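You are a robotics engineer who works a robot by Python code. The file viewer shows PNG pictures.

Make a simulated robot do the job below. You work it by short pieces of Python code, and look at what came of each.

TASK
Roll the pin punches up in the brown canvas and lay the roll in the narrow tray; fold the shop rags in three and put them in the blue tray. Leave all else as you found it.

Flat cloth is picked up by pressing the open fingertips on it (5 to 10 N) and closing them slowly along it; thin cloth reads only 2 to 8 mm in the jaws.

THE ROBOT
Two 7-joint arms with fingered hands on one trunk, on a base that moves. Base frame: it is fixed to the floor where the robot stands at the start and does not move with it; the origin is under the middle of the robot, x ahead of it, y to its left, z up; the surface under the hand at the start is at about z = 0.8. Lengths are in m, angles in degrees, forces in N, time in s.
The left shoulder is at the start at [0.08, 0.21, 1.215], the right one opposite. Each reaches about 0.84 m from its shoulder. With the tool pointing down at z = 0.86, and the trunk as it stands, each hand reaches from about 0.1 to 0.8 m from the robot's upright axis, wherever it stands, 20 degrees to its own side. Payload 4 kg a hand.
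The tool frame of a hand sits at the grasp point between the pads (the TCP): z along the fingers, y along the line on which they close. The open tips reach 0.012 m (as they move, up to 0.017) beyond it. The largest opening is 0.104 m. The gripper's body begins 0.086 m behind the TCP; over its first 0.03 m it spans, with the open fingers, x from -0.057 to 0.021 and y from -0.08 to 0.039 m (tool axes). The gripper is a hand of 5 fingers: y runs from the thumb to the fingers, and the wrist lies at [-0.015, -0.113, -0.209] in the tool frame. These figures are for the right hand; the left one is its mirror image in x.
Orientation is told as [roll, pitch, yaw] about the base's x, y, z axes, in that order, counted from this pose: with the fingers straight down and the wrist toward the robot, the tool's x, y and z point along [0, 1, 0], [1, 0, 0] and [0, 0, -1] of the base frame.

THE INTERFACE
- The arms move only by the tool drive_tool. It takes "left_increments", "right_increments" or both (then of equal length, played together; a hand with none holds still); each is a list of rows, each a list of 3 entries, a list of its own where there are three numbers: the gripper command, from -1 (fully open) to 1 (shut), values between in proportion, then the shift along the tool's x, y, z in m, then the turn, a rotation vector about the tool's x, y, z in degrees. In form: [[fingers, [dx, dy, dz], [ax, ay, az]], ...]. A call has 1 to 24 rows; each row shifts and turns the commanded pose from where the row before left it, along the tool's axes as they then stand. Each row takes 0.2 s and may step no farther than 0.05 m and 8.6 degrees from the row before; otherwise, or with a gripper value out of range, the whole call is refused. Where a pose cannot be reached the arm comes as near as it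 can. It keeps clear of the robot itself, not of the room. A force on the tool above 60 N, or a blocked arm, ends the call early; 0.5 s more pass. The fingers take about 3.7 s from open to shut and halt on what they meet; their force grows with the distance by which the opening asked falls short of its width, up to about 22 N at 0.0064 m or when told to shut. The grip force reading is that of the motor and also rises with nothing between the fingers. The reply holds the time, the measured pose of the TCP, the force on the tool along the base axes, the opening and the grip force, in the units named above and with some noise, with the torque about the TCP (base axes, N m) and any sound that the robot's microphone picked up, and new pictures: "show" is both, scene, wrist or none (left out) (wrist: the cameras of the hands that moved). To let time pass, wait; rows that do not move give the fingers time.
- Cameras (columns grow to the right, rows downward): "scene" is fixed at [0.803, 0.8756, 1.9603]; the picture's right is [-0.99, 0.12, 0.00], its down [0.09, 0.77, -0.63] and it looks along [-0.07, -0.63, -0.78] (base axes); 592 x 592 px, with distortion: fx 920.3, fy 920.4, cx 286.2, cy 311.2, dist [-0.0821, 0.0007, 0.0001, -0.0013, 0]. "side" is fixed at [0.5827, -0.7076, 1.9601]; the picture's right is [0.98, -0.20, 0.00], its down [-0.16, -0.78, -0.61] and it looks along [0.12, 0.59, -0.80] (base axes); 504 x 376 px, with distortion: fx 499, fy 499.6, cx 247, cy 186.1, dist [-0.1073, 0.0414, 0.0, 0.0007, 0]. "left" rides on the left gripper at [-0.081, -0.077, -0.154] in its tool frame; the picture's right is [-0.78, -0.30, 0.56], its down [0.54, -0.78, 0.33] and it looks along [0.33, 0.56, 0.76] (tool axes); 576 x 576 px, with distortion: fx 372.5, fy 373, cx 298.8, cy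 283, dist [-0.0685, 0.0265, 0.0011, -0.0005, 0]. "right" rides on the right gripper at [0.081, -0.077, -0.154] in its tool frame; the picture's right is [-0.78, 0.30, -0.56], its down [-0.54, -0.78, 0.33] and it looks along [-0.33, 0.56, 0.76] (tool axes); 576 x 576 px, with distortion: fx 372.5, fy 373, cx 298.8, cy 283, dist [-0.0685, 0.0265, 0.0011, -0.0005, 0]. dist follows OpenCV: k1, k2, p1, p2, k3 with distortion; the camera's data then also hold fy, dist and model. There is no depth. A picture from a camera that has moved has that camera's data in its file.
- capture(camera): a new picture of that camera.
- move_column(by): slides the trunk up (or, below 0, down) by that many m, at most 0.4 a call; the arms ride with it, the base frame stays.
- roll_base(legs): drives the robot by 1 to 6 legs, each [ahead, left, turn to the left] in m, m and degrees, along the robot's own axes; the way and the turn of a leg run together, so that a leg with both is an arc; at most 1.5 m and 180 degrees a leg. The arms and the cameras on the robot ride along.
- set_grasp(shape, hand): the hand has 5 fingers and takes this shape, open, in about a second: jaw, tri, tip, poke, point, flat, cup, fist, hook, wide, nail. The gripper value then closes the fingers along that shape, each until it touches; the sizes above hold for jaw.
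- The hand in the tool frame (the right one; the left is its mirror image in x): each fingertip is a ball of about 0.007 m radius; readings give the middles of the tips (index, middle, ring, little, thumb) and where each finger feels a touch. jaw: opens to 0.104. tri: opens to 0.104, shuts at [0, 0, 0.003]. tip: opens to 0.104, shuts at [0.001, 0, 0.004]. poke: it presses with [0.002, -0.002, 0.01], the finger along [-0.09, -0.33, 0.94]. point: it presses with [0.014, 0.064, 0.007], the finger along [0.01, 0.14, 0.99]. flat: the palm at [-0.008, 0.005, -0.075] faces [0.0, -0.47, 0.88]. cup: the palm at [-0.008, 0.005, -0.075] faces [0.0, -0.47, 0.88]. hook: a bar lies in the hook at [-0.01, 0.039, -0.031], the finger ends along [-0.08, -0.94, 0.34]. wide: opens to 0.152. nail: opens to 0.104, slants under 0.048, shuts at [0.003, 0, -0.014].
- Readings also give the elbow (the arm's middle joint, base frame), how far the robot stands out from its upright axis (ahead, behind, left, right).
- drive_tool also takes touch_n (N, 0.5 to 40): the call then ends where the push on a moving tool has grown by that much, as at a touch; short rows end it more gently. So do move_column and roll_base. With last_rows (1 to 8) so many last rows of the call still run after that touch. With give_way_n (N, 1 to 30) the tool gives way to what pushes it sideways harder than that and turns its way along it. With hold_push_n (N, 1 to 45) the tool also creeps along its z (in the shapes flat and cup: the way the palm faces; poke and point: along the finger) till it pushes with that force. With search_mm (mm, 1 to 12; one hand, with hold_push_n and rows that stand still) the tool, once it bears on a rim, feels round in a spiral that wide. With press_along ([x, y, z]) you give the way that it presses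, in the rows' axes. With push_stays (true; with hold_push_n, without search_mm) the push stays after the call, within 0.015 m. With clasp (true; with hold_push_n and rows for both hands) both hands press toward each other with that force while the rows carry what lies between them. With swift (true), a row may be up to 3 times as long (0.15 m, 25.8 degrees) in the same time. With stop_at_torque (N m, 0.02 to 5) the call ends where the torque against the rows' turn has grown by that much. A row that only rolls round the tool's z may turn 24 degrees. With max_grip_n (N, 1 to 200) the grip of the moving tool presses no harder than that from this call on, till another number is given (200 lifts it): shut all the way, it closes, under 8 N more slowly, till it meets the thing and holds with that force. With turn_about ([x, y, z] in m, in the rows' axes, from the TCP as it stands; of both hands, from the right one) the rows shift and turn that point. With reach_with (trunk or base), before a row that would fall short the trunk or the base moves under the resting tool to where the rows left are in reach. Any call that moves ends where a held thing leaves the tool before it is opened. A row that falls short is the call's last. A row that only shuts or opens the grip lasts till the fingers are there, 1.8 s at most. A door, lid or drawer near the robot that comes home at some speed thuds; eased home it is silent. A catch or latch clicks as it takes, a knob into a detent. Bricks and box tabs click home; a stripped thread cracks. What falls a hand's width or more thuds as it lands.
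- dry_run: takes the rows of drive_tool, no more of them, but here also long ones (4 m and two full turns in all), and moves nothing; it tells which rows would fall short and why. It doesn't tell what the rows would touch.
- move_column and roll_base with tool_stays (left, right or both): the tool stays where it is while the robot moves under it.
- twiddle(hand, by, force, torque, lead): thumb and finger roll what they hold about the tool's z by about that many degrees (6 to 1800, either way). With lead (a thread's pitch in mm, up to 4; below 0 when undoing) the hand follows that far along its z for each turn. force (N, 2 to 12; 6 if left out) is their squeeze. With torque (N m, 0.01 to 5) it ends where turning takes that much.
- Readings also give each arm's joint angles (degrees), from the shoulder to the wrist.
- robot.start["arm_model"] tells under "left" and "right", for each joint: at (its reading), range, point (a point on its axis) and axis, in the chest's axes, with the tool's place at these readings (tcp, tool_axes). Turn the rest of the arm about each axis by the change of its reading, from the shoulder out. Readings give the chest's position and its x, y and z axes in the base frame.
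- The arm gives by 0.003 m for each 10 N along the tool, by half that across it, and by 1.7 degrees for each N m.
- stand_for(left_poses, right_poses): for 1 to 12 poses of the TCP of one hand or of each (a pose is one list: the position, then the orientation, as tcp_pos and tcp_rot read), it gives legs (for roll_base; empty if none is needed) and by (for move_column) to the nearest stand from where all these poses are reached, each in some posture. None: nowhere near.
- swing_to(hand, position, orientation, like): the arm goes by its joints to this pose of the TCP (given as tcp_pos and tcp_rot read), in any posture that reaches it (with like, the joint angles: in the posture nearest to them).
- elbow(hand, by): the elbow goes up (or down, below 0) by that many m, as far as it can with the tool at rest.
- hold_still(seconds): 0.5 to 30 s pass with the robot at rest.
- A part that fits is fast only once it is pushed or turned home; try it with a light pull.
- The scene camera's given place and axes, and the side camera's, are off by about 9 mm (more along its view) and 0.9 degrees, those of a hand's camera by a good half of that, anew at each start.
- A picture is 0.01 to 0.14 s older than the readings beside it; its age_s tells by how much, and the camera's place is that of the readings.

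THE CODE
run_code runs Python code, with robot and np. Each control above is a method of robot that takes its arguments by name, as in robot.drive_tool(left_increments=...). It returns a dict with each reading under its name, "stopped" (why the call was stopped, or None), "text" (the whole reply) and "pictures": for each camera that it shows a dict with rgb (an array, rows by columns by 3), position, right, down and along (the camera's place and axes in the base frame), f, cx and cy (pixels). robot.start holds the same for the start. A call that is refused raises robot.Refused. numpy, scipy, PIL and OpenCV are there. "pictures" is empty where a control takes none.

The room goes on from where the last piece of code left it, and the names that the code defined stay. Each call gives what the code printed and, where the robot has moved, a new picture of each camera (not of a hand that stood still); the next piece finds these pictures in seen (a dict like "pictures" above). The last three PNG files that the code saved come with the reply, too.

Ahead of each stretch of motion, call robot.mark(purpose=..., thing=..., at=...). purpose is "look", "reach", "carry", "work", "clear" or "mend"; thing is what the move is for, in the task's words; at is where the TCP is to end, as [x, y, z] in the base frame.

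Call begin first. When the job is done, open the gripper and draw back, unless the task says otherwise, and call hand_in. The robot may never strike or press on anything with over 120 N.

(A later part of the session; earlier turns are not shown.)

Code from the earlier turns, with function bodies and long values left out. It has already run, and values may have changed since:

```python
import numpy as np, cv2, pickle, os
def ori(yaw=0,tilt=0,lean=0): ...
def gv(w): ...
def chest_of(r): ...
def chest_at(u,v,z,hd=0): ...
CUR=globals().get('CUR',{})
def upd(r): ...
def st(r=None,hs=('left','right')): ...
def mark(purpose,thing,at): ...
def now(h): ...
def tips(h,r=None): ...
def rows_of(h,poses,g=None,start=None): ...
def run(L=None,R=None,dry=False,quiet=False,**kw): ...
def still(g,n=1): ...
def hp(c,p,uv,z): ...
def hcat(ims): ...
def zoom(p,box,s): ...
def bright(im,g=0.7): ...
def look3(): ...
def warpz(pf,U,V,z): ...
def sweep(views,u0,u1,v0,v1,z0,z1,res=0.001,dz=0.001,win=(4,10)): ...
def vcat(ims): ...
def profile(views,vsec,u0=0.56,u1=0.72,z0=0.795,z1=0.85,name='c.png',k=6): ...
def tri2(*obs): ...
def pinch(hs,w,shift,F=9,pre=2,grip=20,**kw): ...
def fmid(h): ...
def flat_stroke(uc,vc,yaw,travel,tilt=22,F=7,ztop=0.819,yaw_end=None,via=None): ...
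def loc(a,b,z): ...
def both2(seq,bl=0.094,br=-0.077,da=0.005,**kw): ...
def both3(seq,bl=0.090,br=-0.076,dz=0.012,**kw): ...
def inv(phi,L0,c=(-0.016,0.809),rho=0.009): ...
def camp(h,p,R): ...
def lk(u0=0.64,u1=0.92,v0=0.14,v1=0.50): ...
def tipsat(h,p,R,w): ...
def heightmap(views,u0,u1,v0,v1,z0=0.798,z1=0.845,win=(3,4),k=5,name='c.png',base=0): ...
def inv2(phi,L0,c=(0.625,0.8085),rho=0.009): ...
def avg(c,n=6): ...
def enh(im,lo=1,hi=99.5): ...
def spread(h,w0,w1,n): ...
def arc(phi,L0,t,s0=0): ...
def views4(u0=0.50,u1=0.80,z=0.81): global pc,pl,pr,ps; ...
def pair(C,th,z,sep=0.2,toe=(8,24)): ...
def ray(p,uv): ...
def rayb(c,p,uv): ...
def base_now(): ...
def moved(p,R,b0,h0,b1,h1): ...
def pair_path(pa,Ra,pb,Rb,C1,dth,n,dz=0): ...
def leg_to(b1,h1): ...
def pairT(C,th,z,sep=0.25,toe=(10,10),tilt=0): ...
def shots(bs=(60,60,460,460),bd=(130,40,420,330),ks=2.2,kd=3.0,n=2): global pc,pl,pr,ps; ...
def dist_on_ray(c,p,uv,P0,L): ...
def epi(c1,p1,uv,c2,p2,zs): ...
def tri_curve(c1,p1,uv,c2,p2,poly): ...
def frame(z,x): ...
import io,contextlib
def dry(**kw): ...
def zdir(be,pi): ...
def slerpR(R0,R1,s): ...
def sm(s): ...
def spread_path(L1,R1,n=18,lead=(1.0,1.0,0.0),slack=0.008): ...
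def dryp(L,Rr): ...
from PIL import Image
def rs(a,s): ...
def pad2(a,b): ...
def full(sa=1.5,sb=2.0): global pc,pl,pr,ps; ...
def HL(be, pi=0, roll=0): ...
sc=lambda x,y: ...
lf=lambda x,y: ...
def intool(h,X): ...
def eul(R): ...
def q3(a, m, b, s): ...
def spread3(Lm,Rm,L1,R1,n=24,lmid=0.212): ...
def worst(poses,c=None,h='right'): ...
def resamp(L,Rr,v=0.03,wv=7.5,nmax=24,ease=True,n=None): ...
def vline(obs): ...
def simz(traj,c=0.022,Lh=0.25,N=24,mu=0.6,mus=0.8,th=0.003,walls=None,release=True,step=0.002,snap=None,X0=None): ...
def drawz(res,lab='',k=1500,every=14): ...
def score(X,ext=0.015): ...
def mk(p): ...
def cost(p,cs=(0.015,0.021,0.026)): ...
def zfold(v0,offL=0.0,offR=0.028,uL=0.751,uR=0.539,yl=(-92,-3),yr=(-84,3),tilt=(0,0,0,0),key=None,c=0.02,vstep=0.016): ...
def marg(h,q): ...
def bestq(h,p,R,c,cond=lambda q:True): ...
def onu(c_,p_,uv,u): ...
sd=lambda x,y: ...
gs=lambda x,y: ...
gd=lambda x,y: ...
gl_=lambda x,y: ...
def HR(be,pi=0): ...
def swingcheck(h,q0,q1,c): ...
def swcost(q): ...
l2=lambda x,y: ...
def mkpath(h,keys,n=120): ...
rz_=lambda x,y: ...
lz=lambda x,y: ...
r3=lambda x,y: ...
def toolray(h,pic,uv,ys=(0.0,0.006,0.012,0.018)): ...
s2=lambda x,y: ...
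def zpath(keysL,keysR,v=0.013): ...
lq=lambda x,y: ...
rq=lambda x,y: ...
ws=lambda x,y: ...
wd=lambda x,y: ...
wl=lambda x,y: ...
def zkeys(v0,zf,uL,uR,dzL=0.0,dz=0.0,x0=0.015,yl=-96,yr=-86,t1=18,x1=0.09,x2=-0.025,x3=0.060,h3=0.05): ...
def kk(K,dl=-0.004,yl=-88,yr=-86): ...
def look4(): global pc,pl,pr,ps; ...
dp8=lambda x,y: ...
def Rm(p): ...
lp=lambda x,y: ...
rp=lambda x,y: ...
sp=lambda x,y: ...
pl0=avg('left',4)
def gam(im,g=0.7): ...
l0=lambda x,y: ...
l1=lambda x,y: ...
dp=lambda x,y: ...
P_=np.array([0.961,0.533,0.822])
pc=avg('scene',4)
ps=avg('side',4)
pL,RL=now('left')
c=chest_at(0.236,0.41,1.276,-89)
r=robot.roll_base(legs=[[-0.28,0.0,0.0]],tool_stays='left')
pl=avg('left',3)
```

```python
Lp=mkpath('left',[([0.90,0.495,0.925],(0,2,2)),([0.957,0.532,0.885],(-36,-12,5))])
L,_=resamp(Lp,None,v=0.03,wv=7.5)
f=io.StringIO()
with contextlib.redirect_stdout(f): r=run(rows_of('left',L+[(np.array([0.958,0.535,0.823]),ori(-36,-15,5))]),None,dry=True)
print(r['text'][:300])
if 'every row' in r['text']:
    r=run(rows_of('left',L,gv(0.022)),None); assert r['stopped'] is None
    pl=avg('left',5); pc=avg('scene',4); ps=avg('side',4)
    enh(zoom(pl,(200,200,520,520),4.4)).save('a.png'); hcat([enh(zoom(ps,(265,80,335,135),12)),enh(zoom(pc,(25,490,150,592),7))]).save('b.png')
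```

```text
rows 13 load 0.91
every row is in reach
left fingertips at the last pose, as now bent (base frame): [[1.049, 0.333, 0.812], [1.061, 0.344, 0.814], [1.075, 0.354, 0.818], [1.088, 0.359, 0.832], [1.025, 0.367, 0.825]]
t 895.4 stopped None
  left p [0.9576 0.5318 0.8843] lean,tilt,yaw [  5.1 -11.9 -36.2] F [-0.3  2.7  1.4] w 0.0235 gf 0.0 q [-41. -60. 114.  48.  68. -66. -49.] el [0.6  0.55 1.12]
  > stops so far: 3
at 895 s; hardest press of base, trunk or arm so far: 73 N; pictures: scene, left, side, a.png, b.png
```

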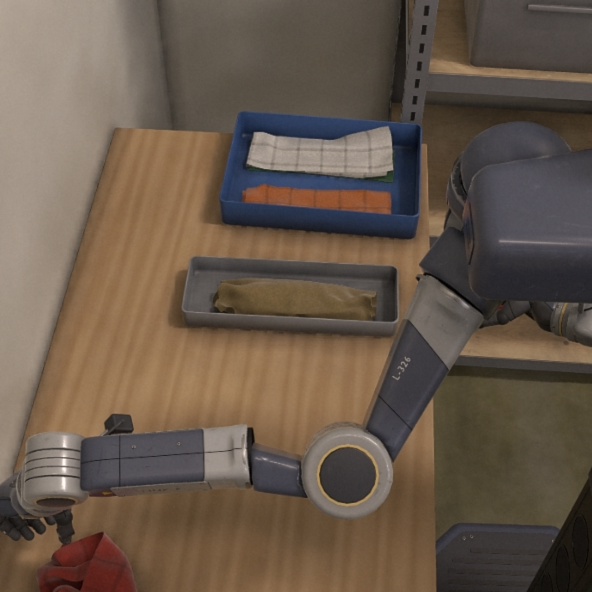

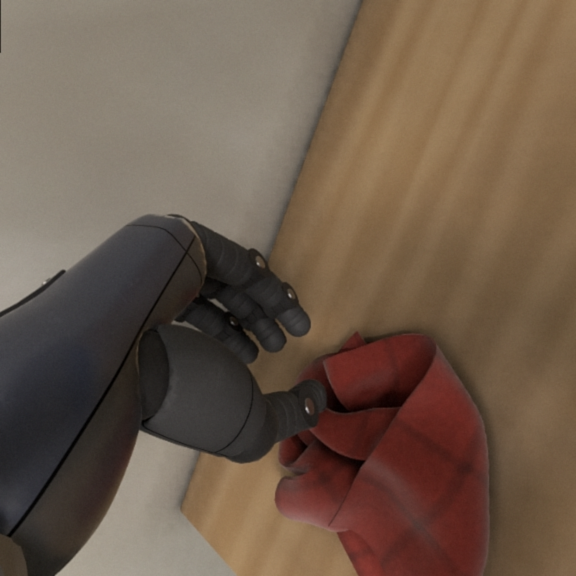

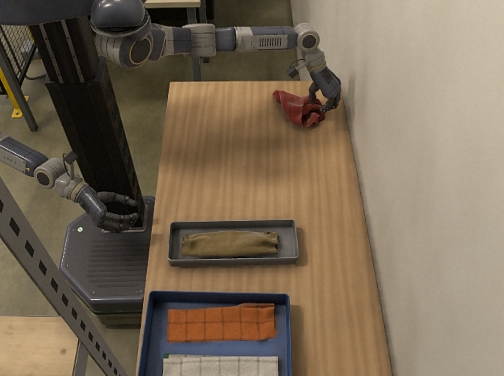

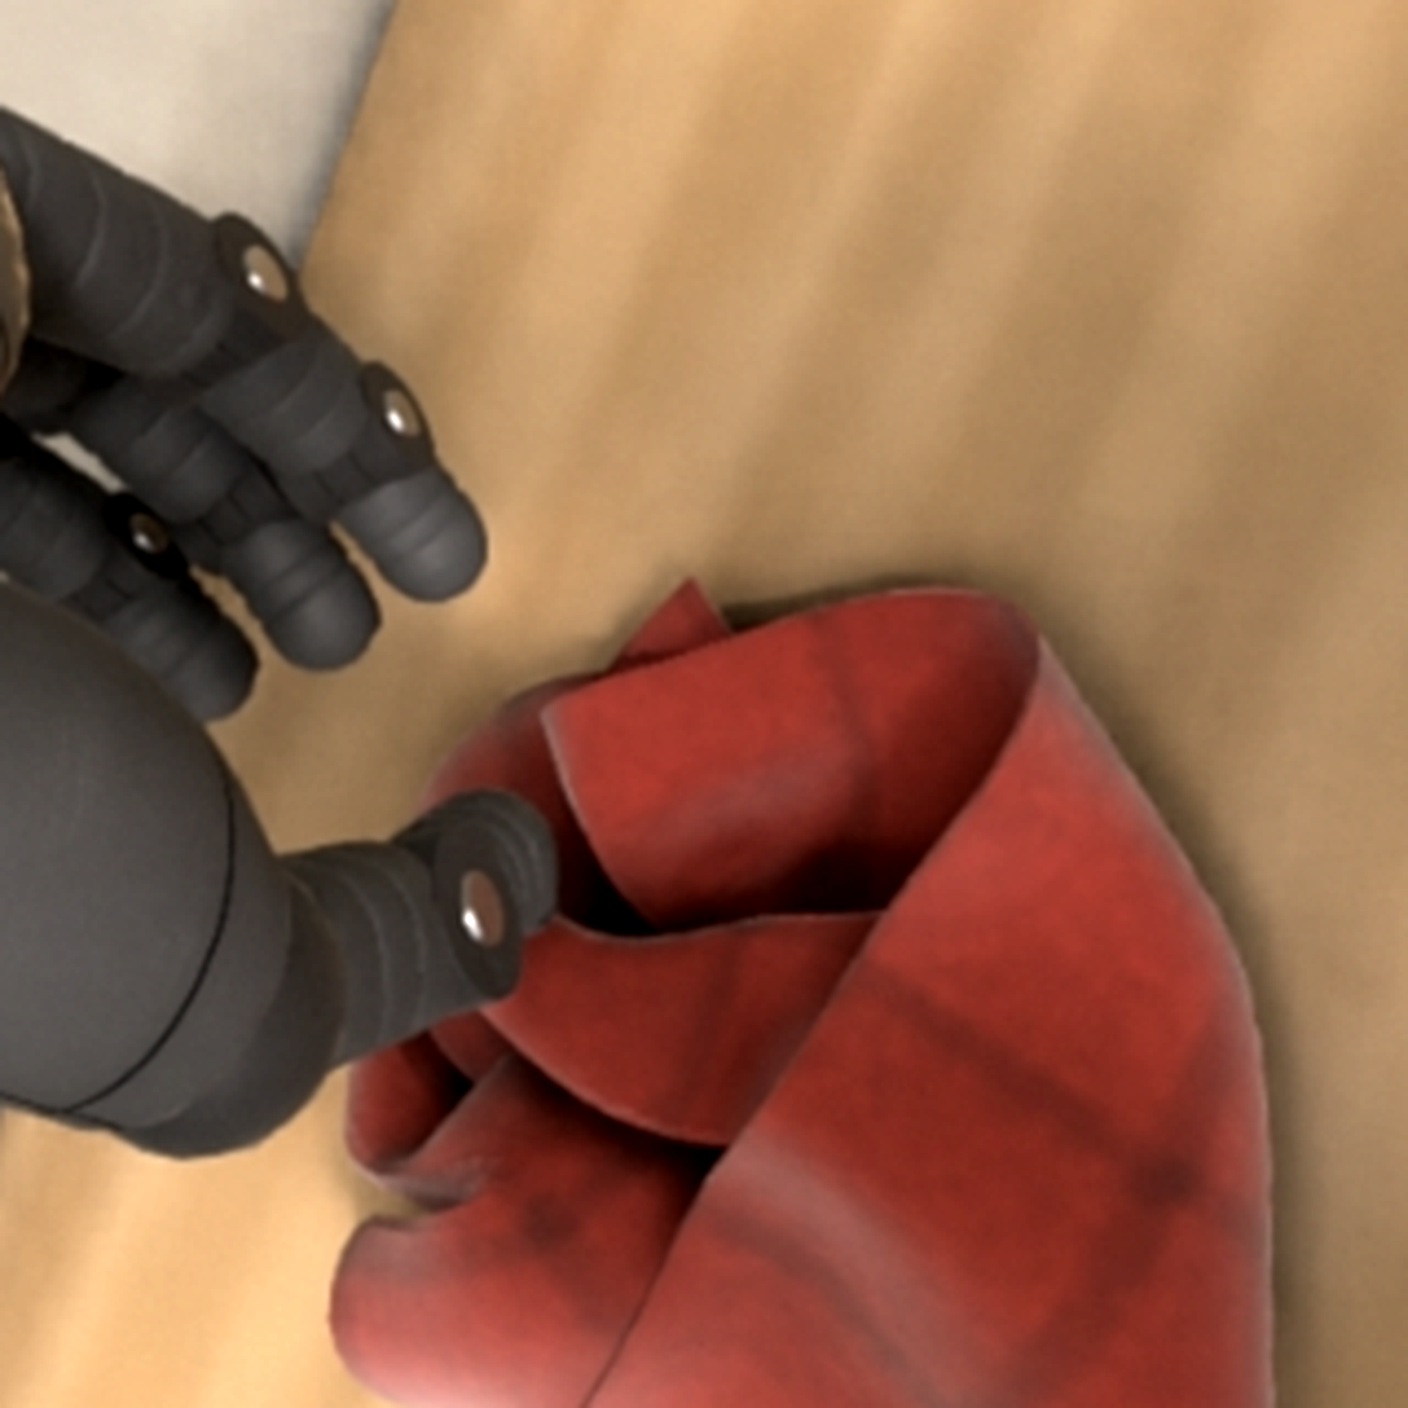

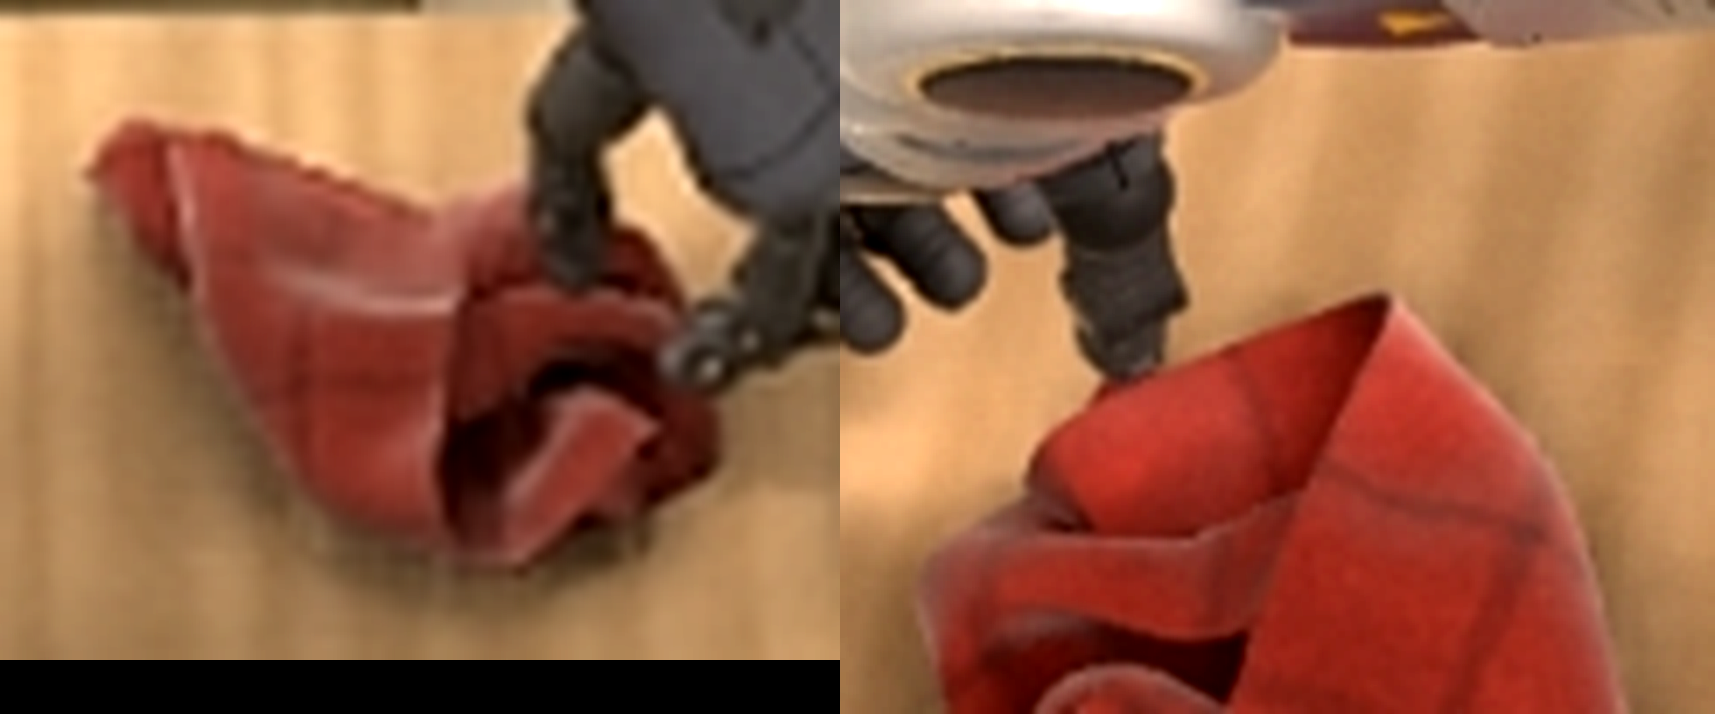

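```python
lp=lambda x,y:(200+x/4.4,200+y/4.4); sp=lambda x,y:(25+(x-840)/7,490+y/7); dp=lambda x,y:(265+x/12,80+y/12)
for k_,o in dict(C=[('left',pl,lp(541,712)),('left',pl0,l0(1060,218)),('side',ps,dp(658,427))],low=[('left',pl,lp(693,578)),('left',pl0,l0(1230,330))],line1=[('left',pl,lp(810,608)),('left',pl0,l0(1205,462)),('scene',pc,sp(1225,350))]).items():
    print(k_,*[np.round(x,4) for x in tri2(*o)])
polyE=[l0(1060,218),l0(1140,330),l0(1180,390),l0(1235,500),l0(1252,570),l0(1245,630)]
for xy in [(610,675),(680,652),(735,632),(900,590),(1000,598)]: print('E1',xy,[np.round(x,4) for x in tri_curve('left',pl,lp(*xy),'left',pl0,polyE)])
polyO=[l0(1060,218),l0(930,300),l0(890,380),l0(885,440)]
for xy in [(565,790),(600,865),(650,925)]: print('E2',xy,[np.round(x,4) for x in tri_curve('left',pl,lp(*xy),'left',pl0,polyO)])
print('low edges',[np.round(x,4) for x in tri_curve('left',pl,lp(733,630),'left',pl0,[l0(1230,330),l0(1178,388),l0(1140,430)])],[np.round(x,4) for x in tri_curve('left',pl,lp(612,665),'left',pl0,[l0(1230,330),l0(1160,290),l0(1100,255)])])
print(np.array(tips('left')).round(4))
```

```text
C [0.9721 0.5456 0.8239] [0.0004 0.0007 0.0003]
low [0.9593 0.5183 0.8187] [0.0001 0.0001]
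line1 [0.9419 0.5165 0.8159] [0.0011 0.0011 0.0004]
E1 (610, 675) [np.float64(0.0002), array([0.9609, 0.5336, 0.8311])]
E1 (680, 652) [np.float64(0.0002), array([0.9551, 0.5277, 0.8241])]
E1 (735, 632) [np.float64(0.0), array([0.9498, 0.5223, 0.8209])]
E1 (900, 590) [np.float64(0.0002), array([0.9313, 0.5079, 0.8173])]
E1 (1000, 598) [np.float64(0.0), array([0.9186, 0.5036, 0.8164])]
E2 (565, 790) [np.float64(0.0004), array([0.9641, 0.5536, 0.8246])]
E2 (600, 865) [np.float64(0.0002), array([0.9537, 0.5597, 0.8272])]
E2 (650, 925) [np.float64(0.0002), array([0.9459, 0.5661, 0.8208])]
low edges [np.float64(0.0), array([0.9511, 0.5227, 0.8181])] [np.float64(0.0), array([0.9664, 0.5352, 0.8191])]
[[0.968  0.5171 0.8765]
 [0.9781 0.5308 0.8773]
 [0.9888 0.5427 0.8819]
 [1.0011 0.5506 0.897 ]
 [0.9426 0.5436 0.8855]]
at 895 s; hardest press of base, trunk or arm so far: 73 N; pictures: none, as the robot has not moved
```

```python
Rg=ori(-38,-13,5)
L,_=resamp(mkpath('left',[([0.9555,0.5345,0.848],(-38,-13,5)),([0.9545,0.5355,0.8285],(-38,-13,5))]),None,v=0.013)
r=run(rows_of('left',L),None); assert r['stopped'] is None
print(np.array(tips('left')).round(4))
pl=avg('left',4); pc=avg('scene',3); ps=avg('side',4)
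enh(zoom(pl,(220,240,460,480),5.5)).save('a.png'); hcat([enh(zoom(ps,(275,85,345,140),12)),enh(zoom(pc,(15,500,140,592),7))]).save('b.png')
```

```text
rows 6 load 0.84
t 897.1 stopped None
  left p [0.9543 0.5346 0.8277] lean,tilt,yaw [  4.7 -13.  -38. ] F [-1.2  2.2  1. ] w 0.0235 gf 0.0 q [-45. -58. 114.  38.  70. -60. -57.] el [0.61 0.53 1.11]
  > stops so far: 3
[[0.964  0.5196 0.8196]
 [0.9745 0.5329 0.8203]
 [0.9857 0.5445 0.8248]
 [0.9985 0.5519 0.8397]
 [0.9397 0.5468 0.8293]]
at 897 s; hardest press of base, trunk or arm so far: 73 N; pictures: scene, left, side, a.png, b.png
```

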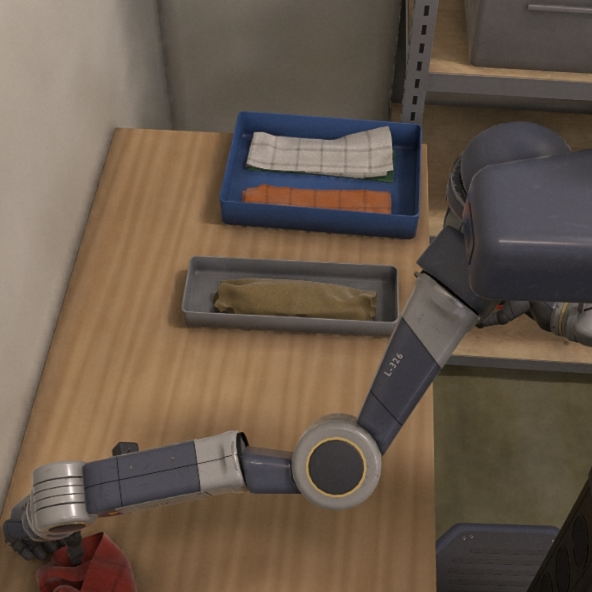

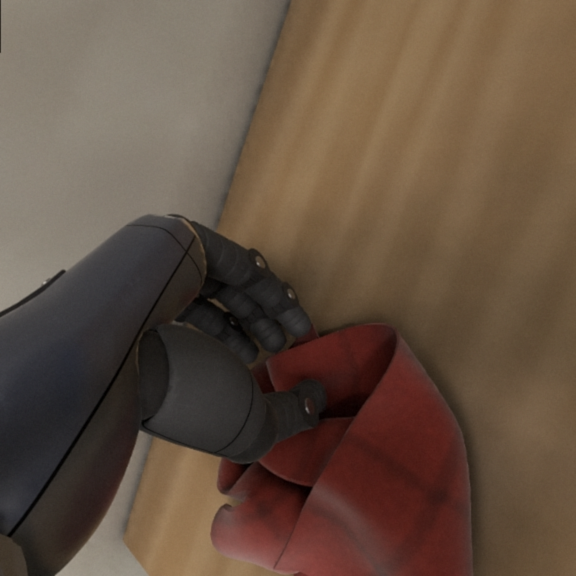

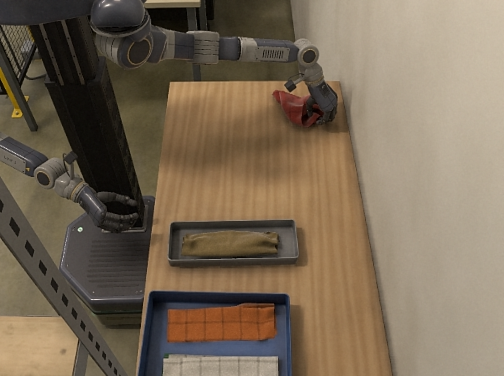

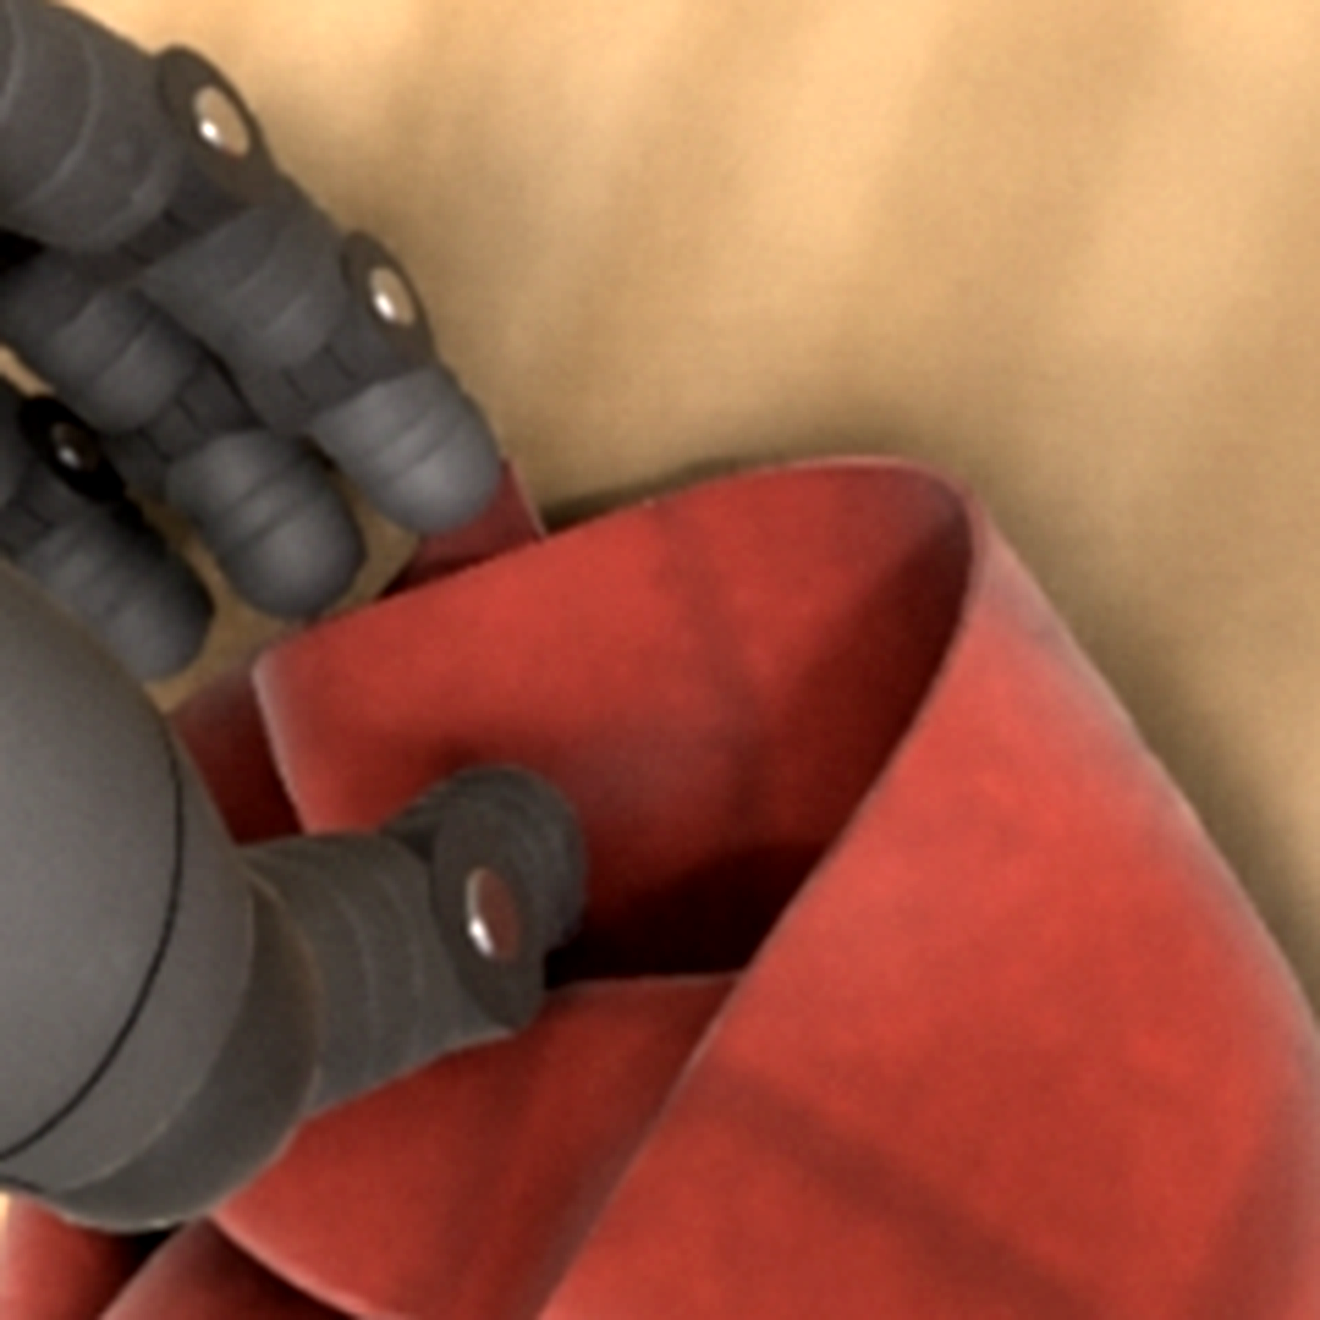

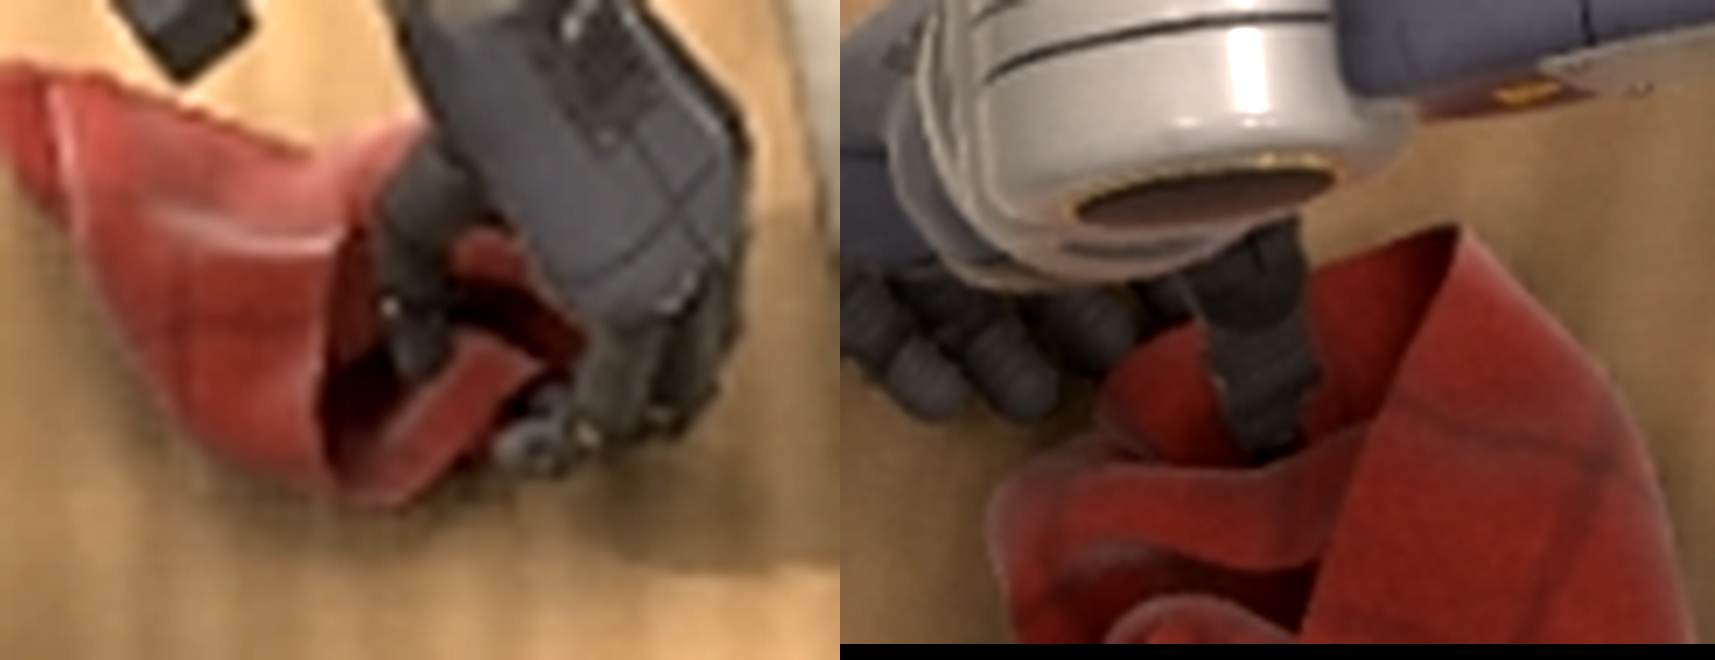

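```python
pL,RL=now('left'); d=np.array([-0.77,0.64,0])
r=run(rows_of('left',[(pL+d*0.004,RL),(pL+d*0.008,RL)]),None); assert r['stopped'] is None
pl=avg('left',3); ps=avg('side',4)
enh(zoom(pl,(220,240,460,480),5)).save('a.png'); enh(zoom(ps,(275,85,345,140),12)).save('b.png')
```

```text
t 897.8 stopped None
  left p [0.948  0.5402 0.8282] lean,tilt,yaw [  4.7 -13.  -38. ] F [1.  1.5 1.1] w 0.0235 gf 0.0 q [-44. -57. 114.  40.  70. -60. -57.] el [0.6  0.54 1.11]
  > stops so far: 3
at 898 s; hardest press of base, trunk or arm so far: 73 N; pictures: scene, left, side, a.png, b.png
```

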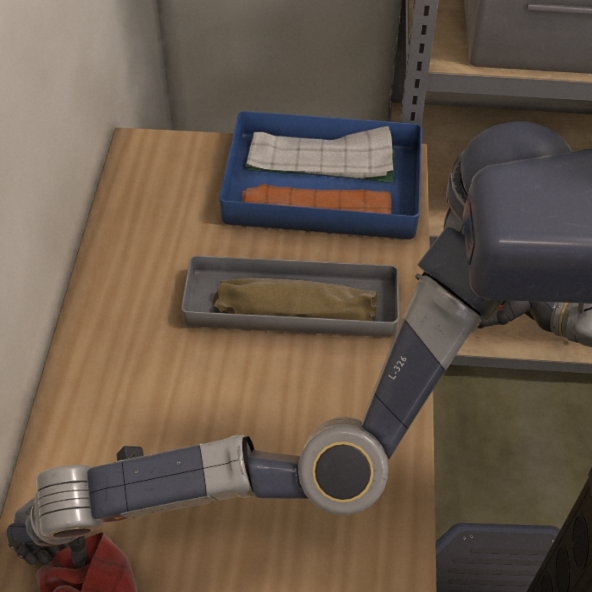

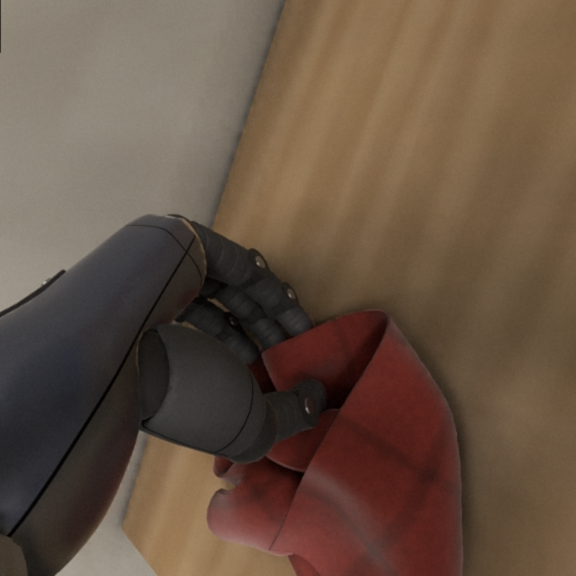

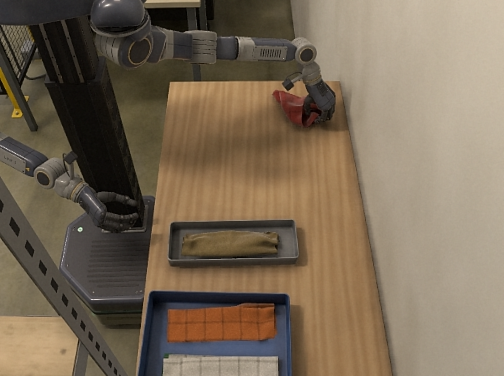

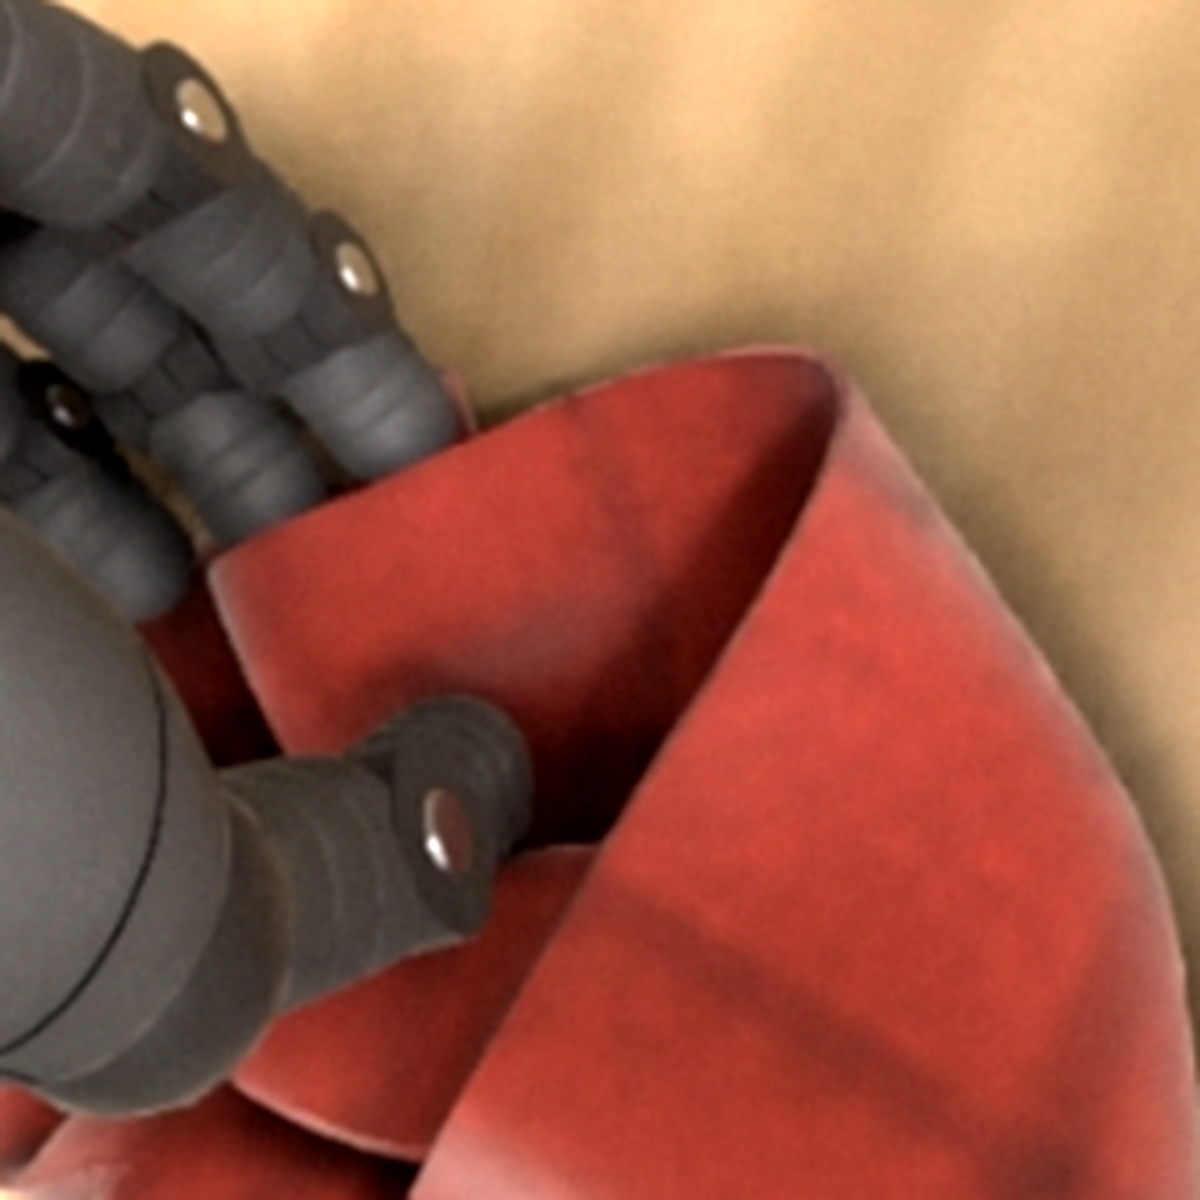

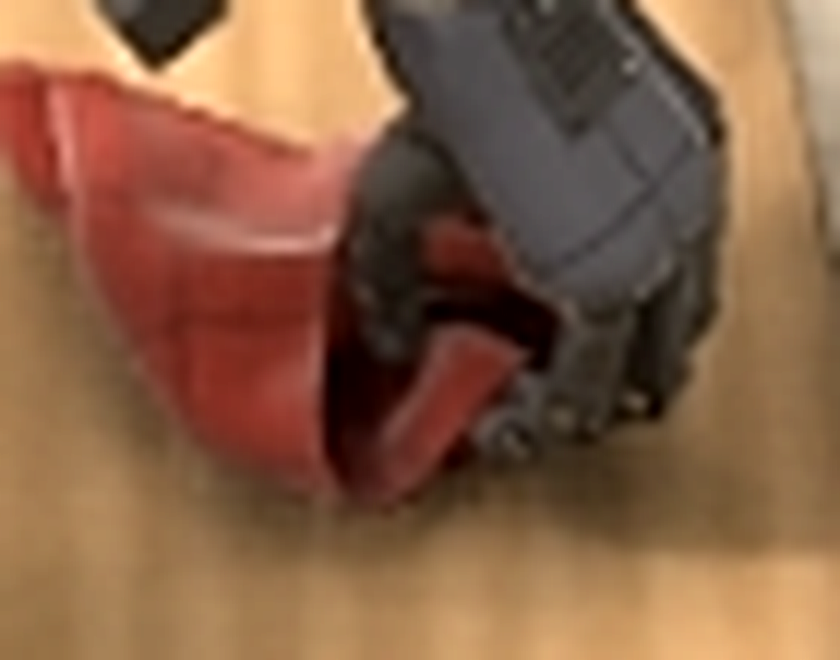

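```python
pL,RL=now('left')
r=run(rows_of('left',[(pL+np.array([0,0,0.003]),RL)],1.0)+still(1.0,1),None,max_grip_n=17); assert r['stopped'] is None
print([l for l in r['text'].split('\n') if 'left_fingertips' in l])
pl=avg('left',3); ps=avg('side',4)
enh(zoom(pl,(220,240,460,480),5)).save('a.png'); enh(zoom(ps,(275,85,345,140),12)).save('b.png')
```

```text
t 898.7 stopped None
  left p [0.9481 0.54   0.8311] lean,tilt,yaw [  4.7 -13.  -38. ] F [0.8 2.8 0.4] w 0.0073 gf 0.0 q [-43. -58. 114.  40.  69. -61. -57.] el [0.6  0.54 1.11]
  > stops so far: 3
['left_fingertips: [[-0.0062, 0.0094, 0.0042], [0.0112, 0.0091, 0.0038], [0.0279, 0.0073, -0.0003], [0.0414, 0.0124, -0.0126], [0.0002, -0.0123, 0.0028]]']
at 899 s; hardest press of base, trunk or arm so far: 73 N; pictures: scene, left, side, a.png, b.png
```

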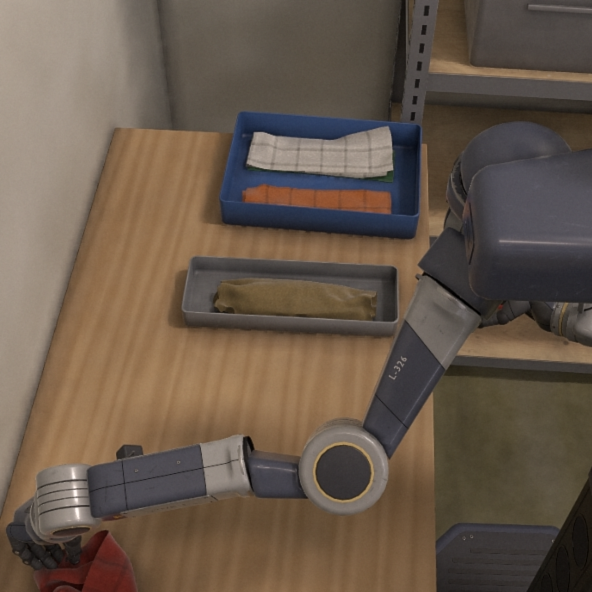

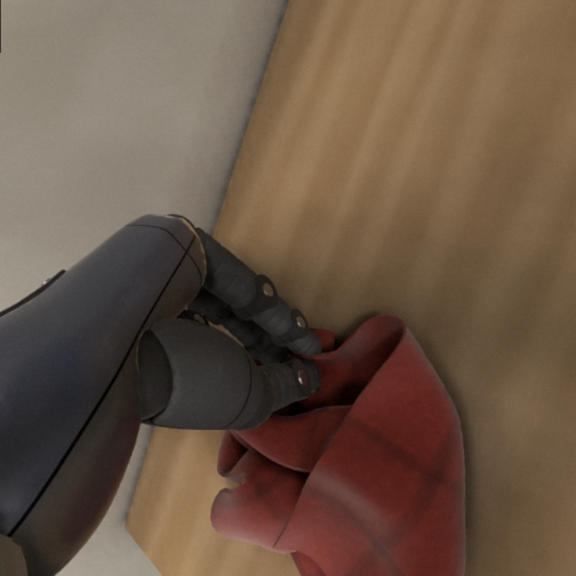

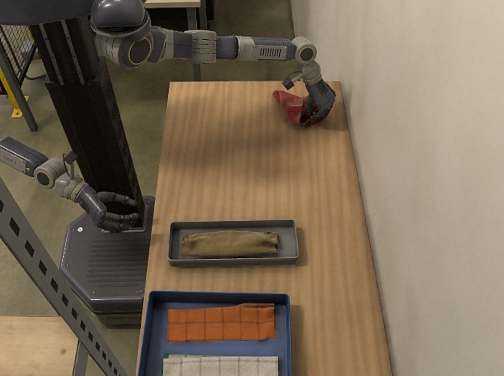

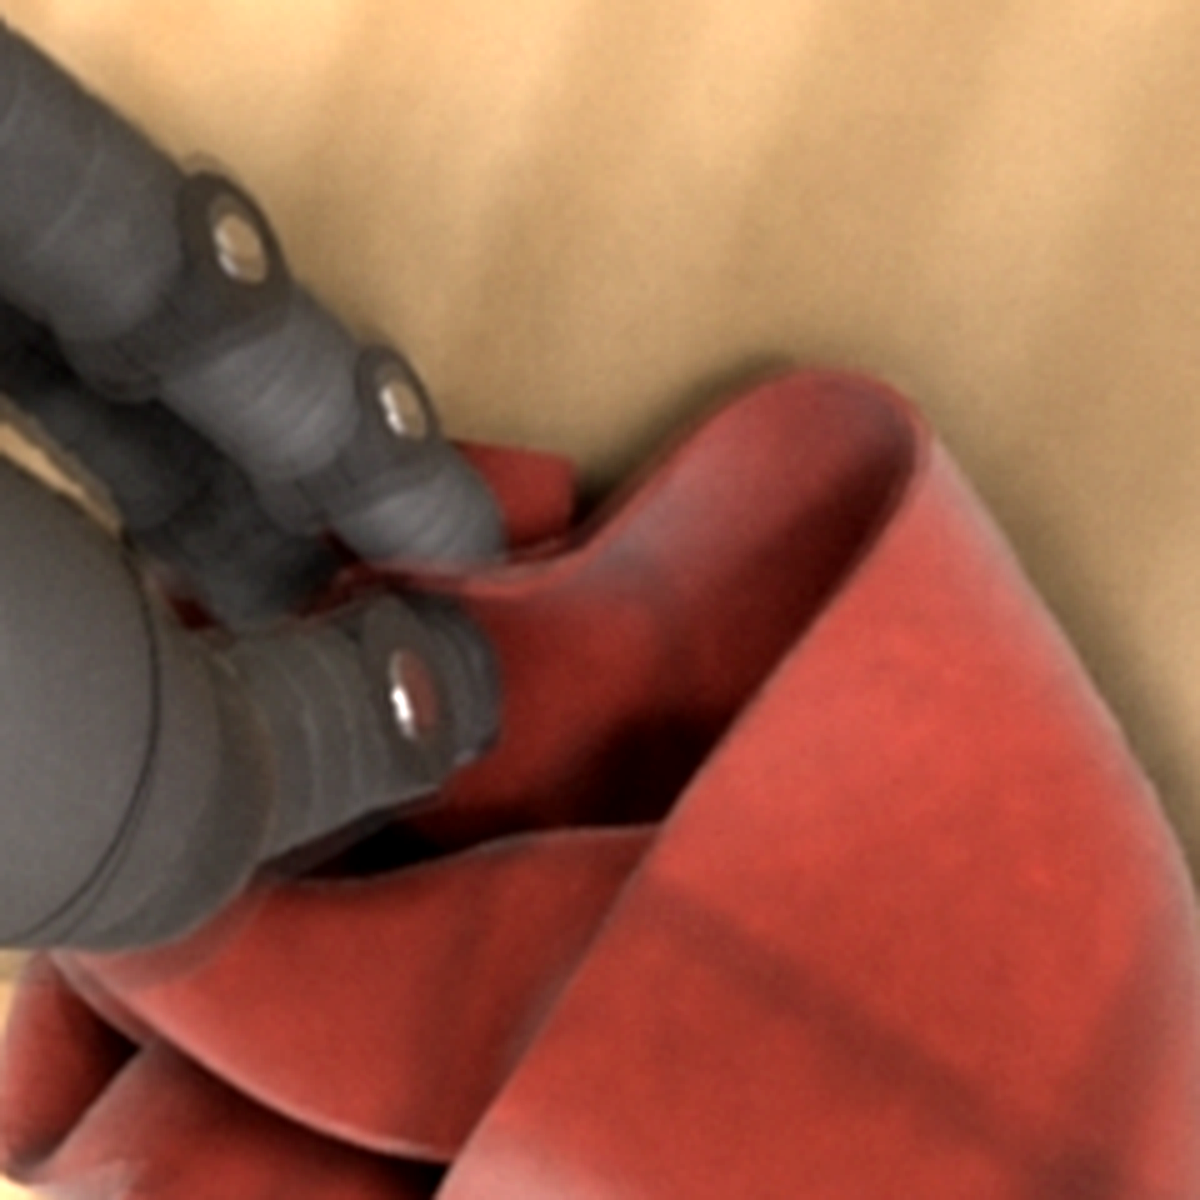

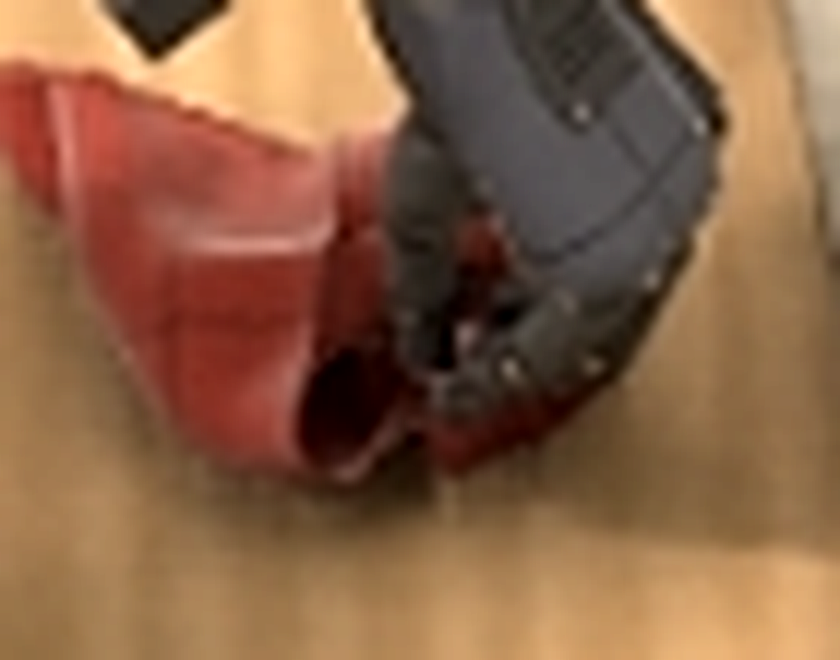

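```python
r=robot.hold_still(seconds=0.6); upd(r); st()
print([l for l in r['text'].split('\n') if 'left_fingertips' in l or 'touch' in l])
pl=avg('left',2); a0=enh(zoom(pl,(220,240,460,480),4))
if CUR['left_finger_force']>12:
    mark('carry','red shop rag',[0.948,0.54,0.946])
    r=robot.move_column(by=0.115); upd(r); st(); assert r['stopped'] is None
    pl=avg('left',2)
    hcat([a0,enh(zoom(pl,(220,240,460,480),4))]).save('a.png')
else: a0.save('a.png')
```

```text
t 899.9 stopped None
  left p [0.9481 0.54   0.8311] lean,tilt,yaw [  4.7 -13.  -38. ] F [0.7 2.6 0.4] w 0.0 gf 17.1 q [-43. -58. 114.  40.  69. -61. -57.] el [0.6  0.54 1.11]
  right p [0.425  0.1439 0.8902] lean,tilt,yaw [ 67.9   0.1 -80.1] F [-2.3  0.7  1.6] w 0.0286 gf 0.0 q [-83. -14.  20.  93. -18.  -8. 100.] el [-0.06  0.35  0.99]
  > stops so far: 3
['left_fingertips: [[-0.0106, 0.0022, 0.0036], [0.0113, 0.0018, 0.0059], [0.0274, -0.0008, 0.0004], [0.043, 0.0019, -0.0126], [-0.0001, -0.0056, 0.0023]]']
t 902.1 stopped None
  left p [0.9479 0.5399 0.9451] lean,tilt,yaw [  4.7 -13.  -38. ] F [ 1.3  2.3 -1.7] w 0.0 gf 17.5 q [-43. -57. 115.  40.  68. -61. -57.] el [0.6  0.54 1.22]
  right p [0.4251 0.1437 1.0053] lean,tilt,yaw [ 67.9   0.2 -80.1] F [-2.8  1.   0.2] w 0.0286 gf 0.1 q [-83. -14.  20.  93. -18.  -8. 100.] el [-0.06  0.35  1.1 ]
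  > stops so far: 3
at 902 s; hardest press of base, trunk or arm so far: 73 N; pictures: scene, right, left, side, a.png
```

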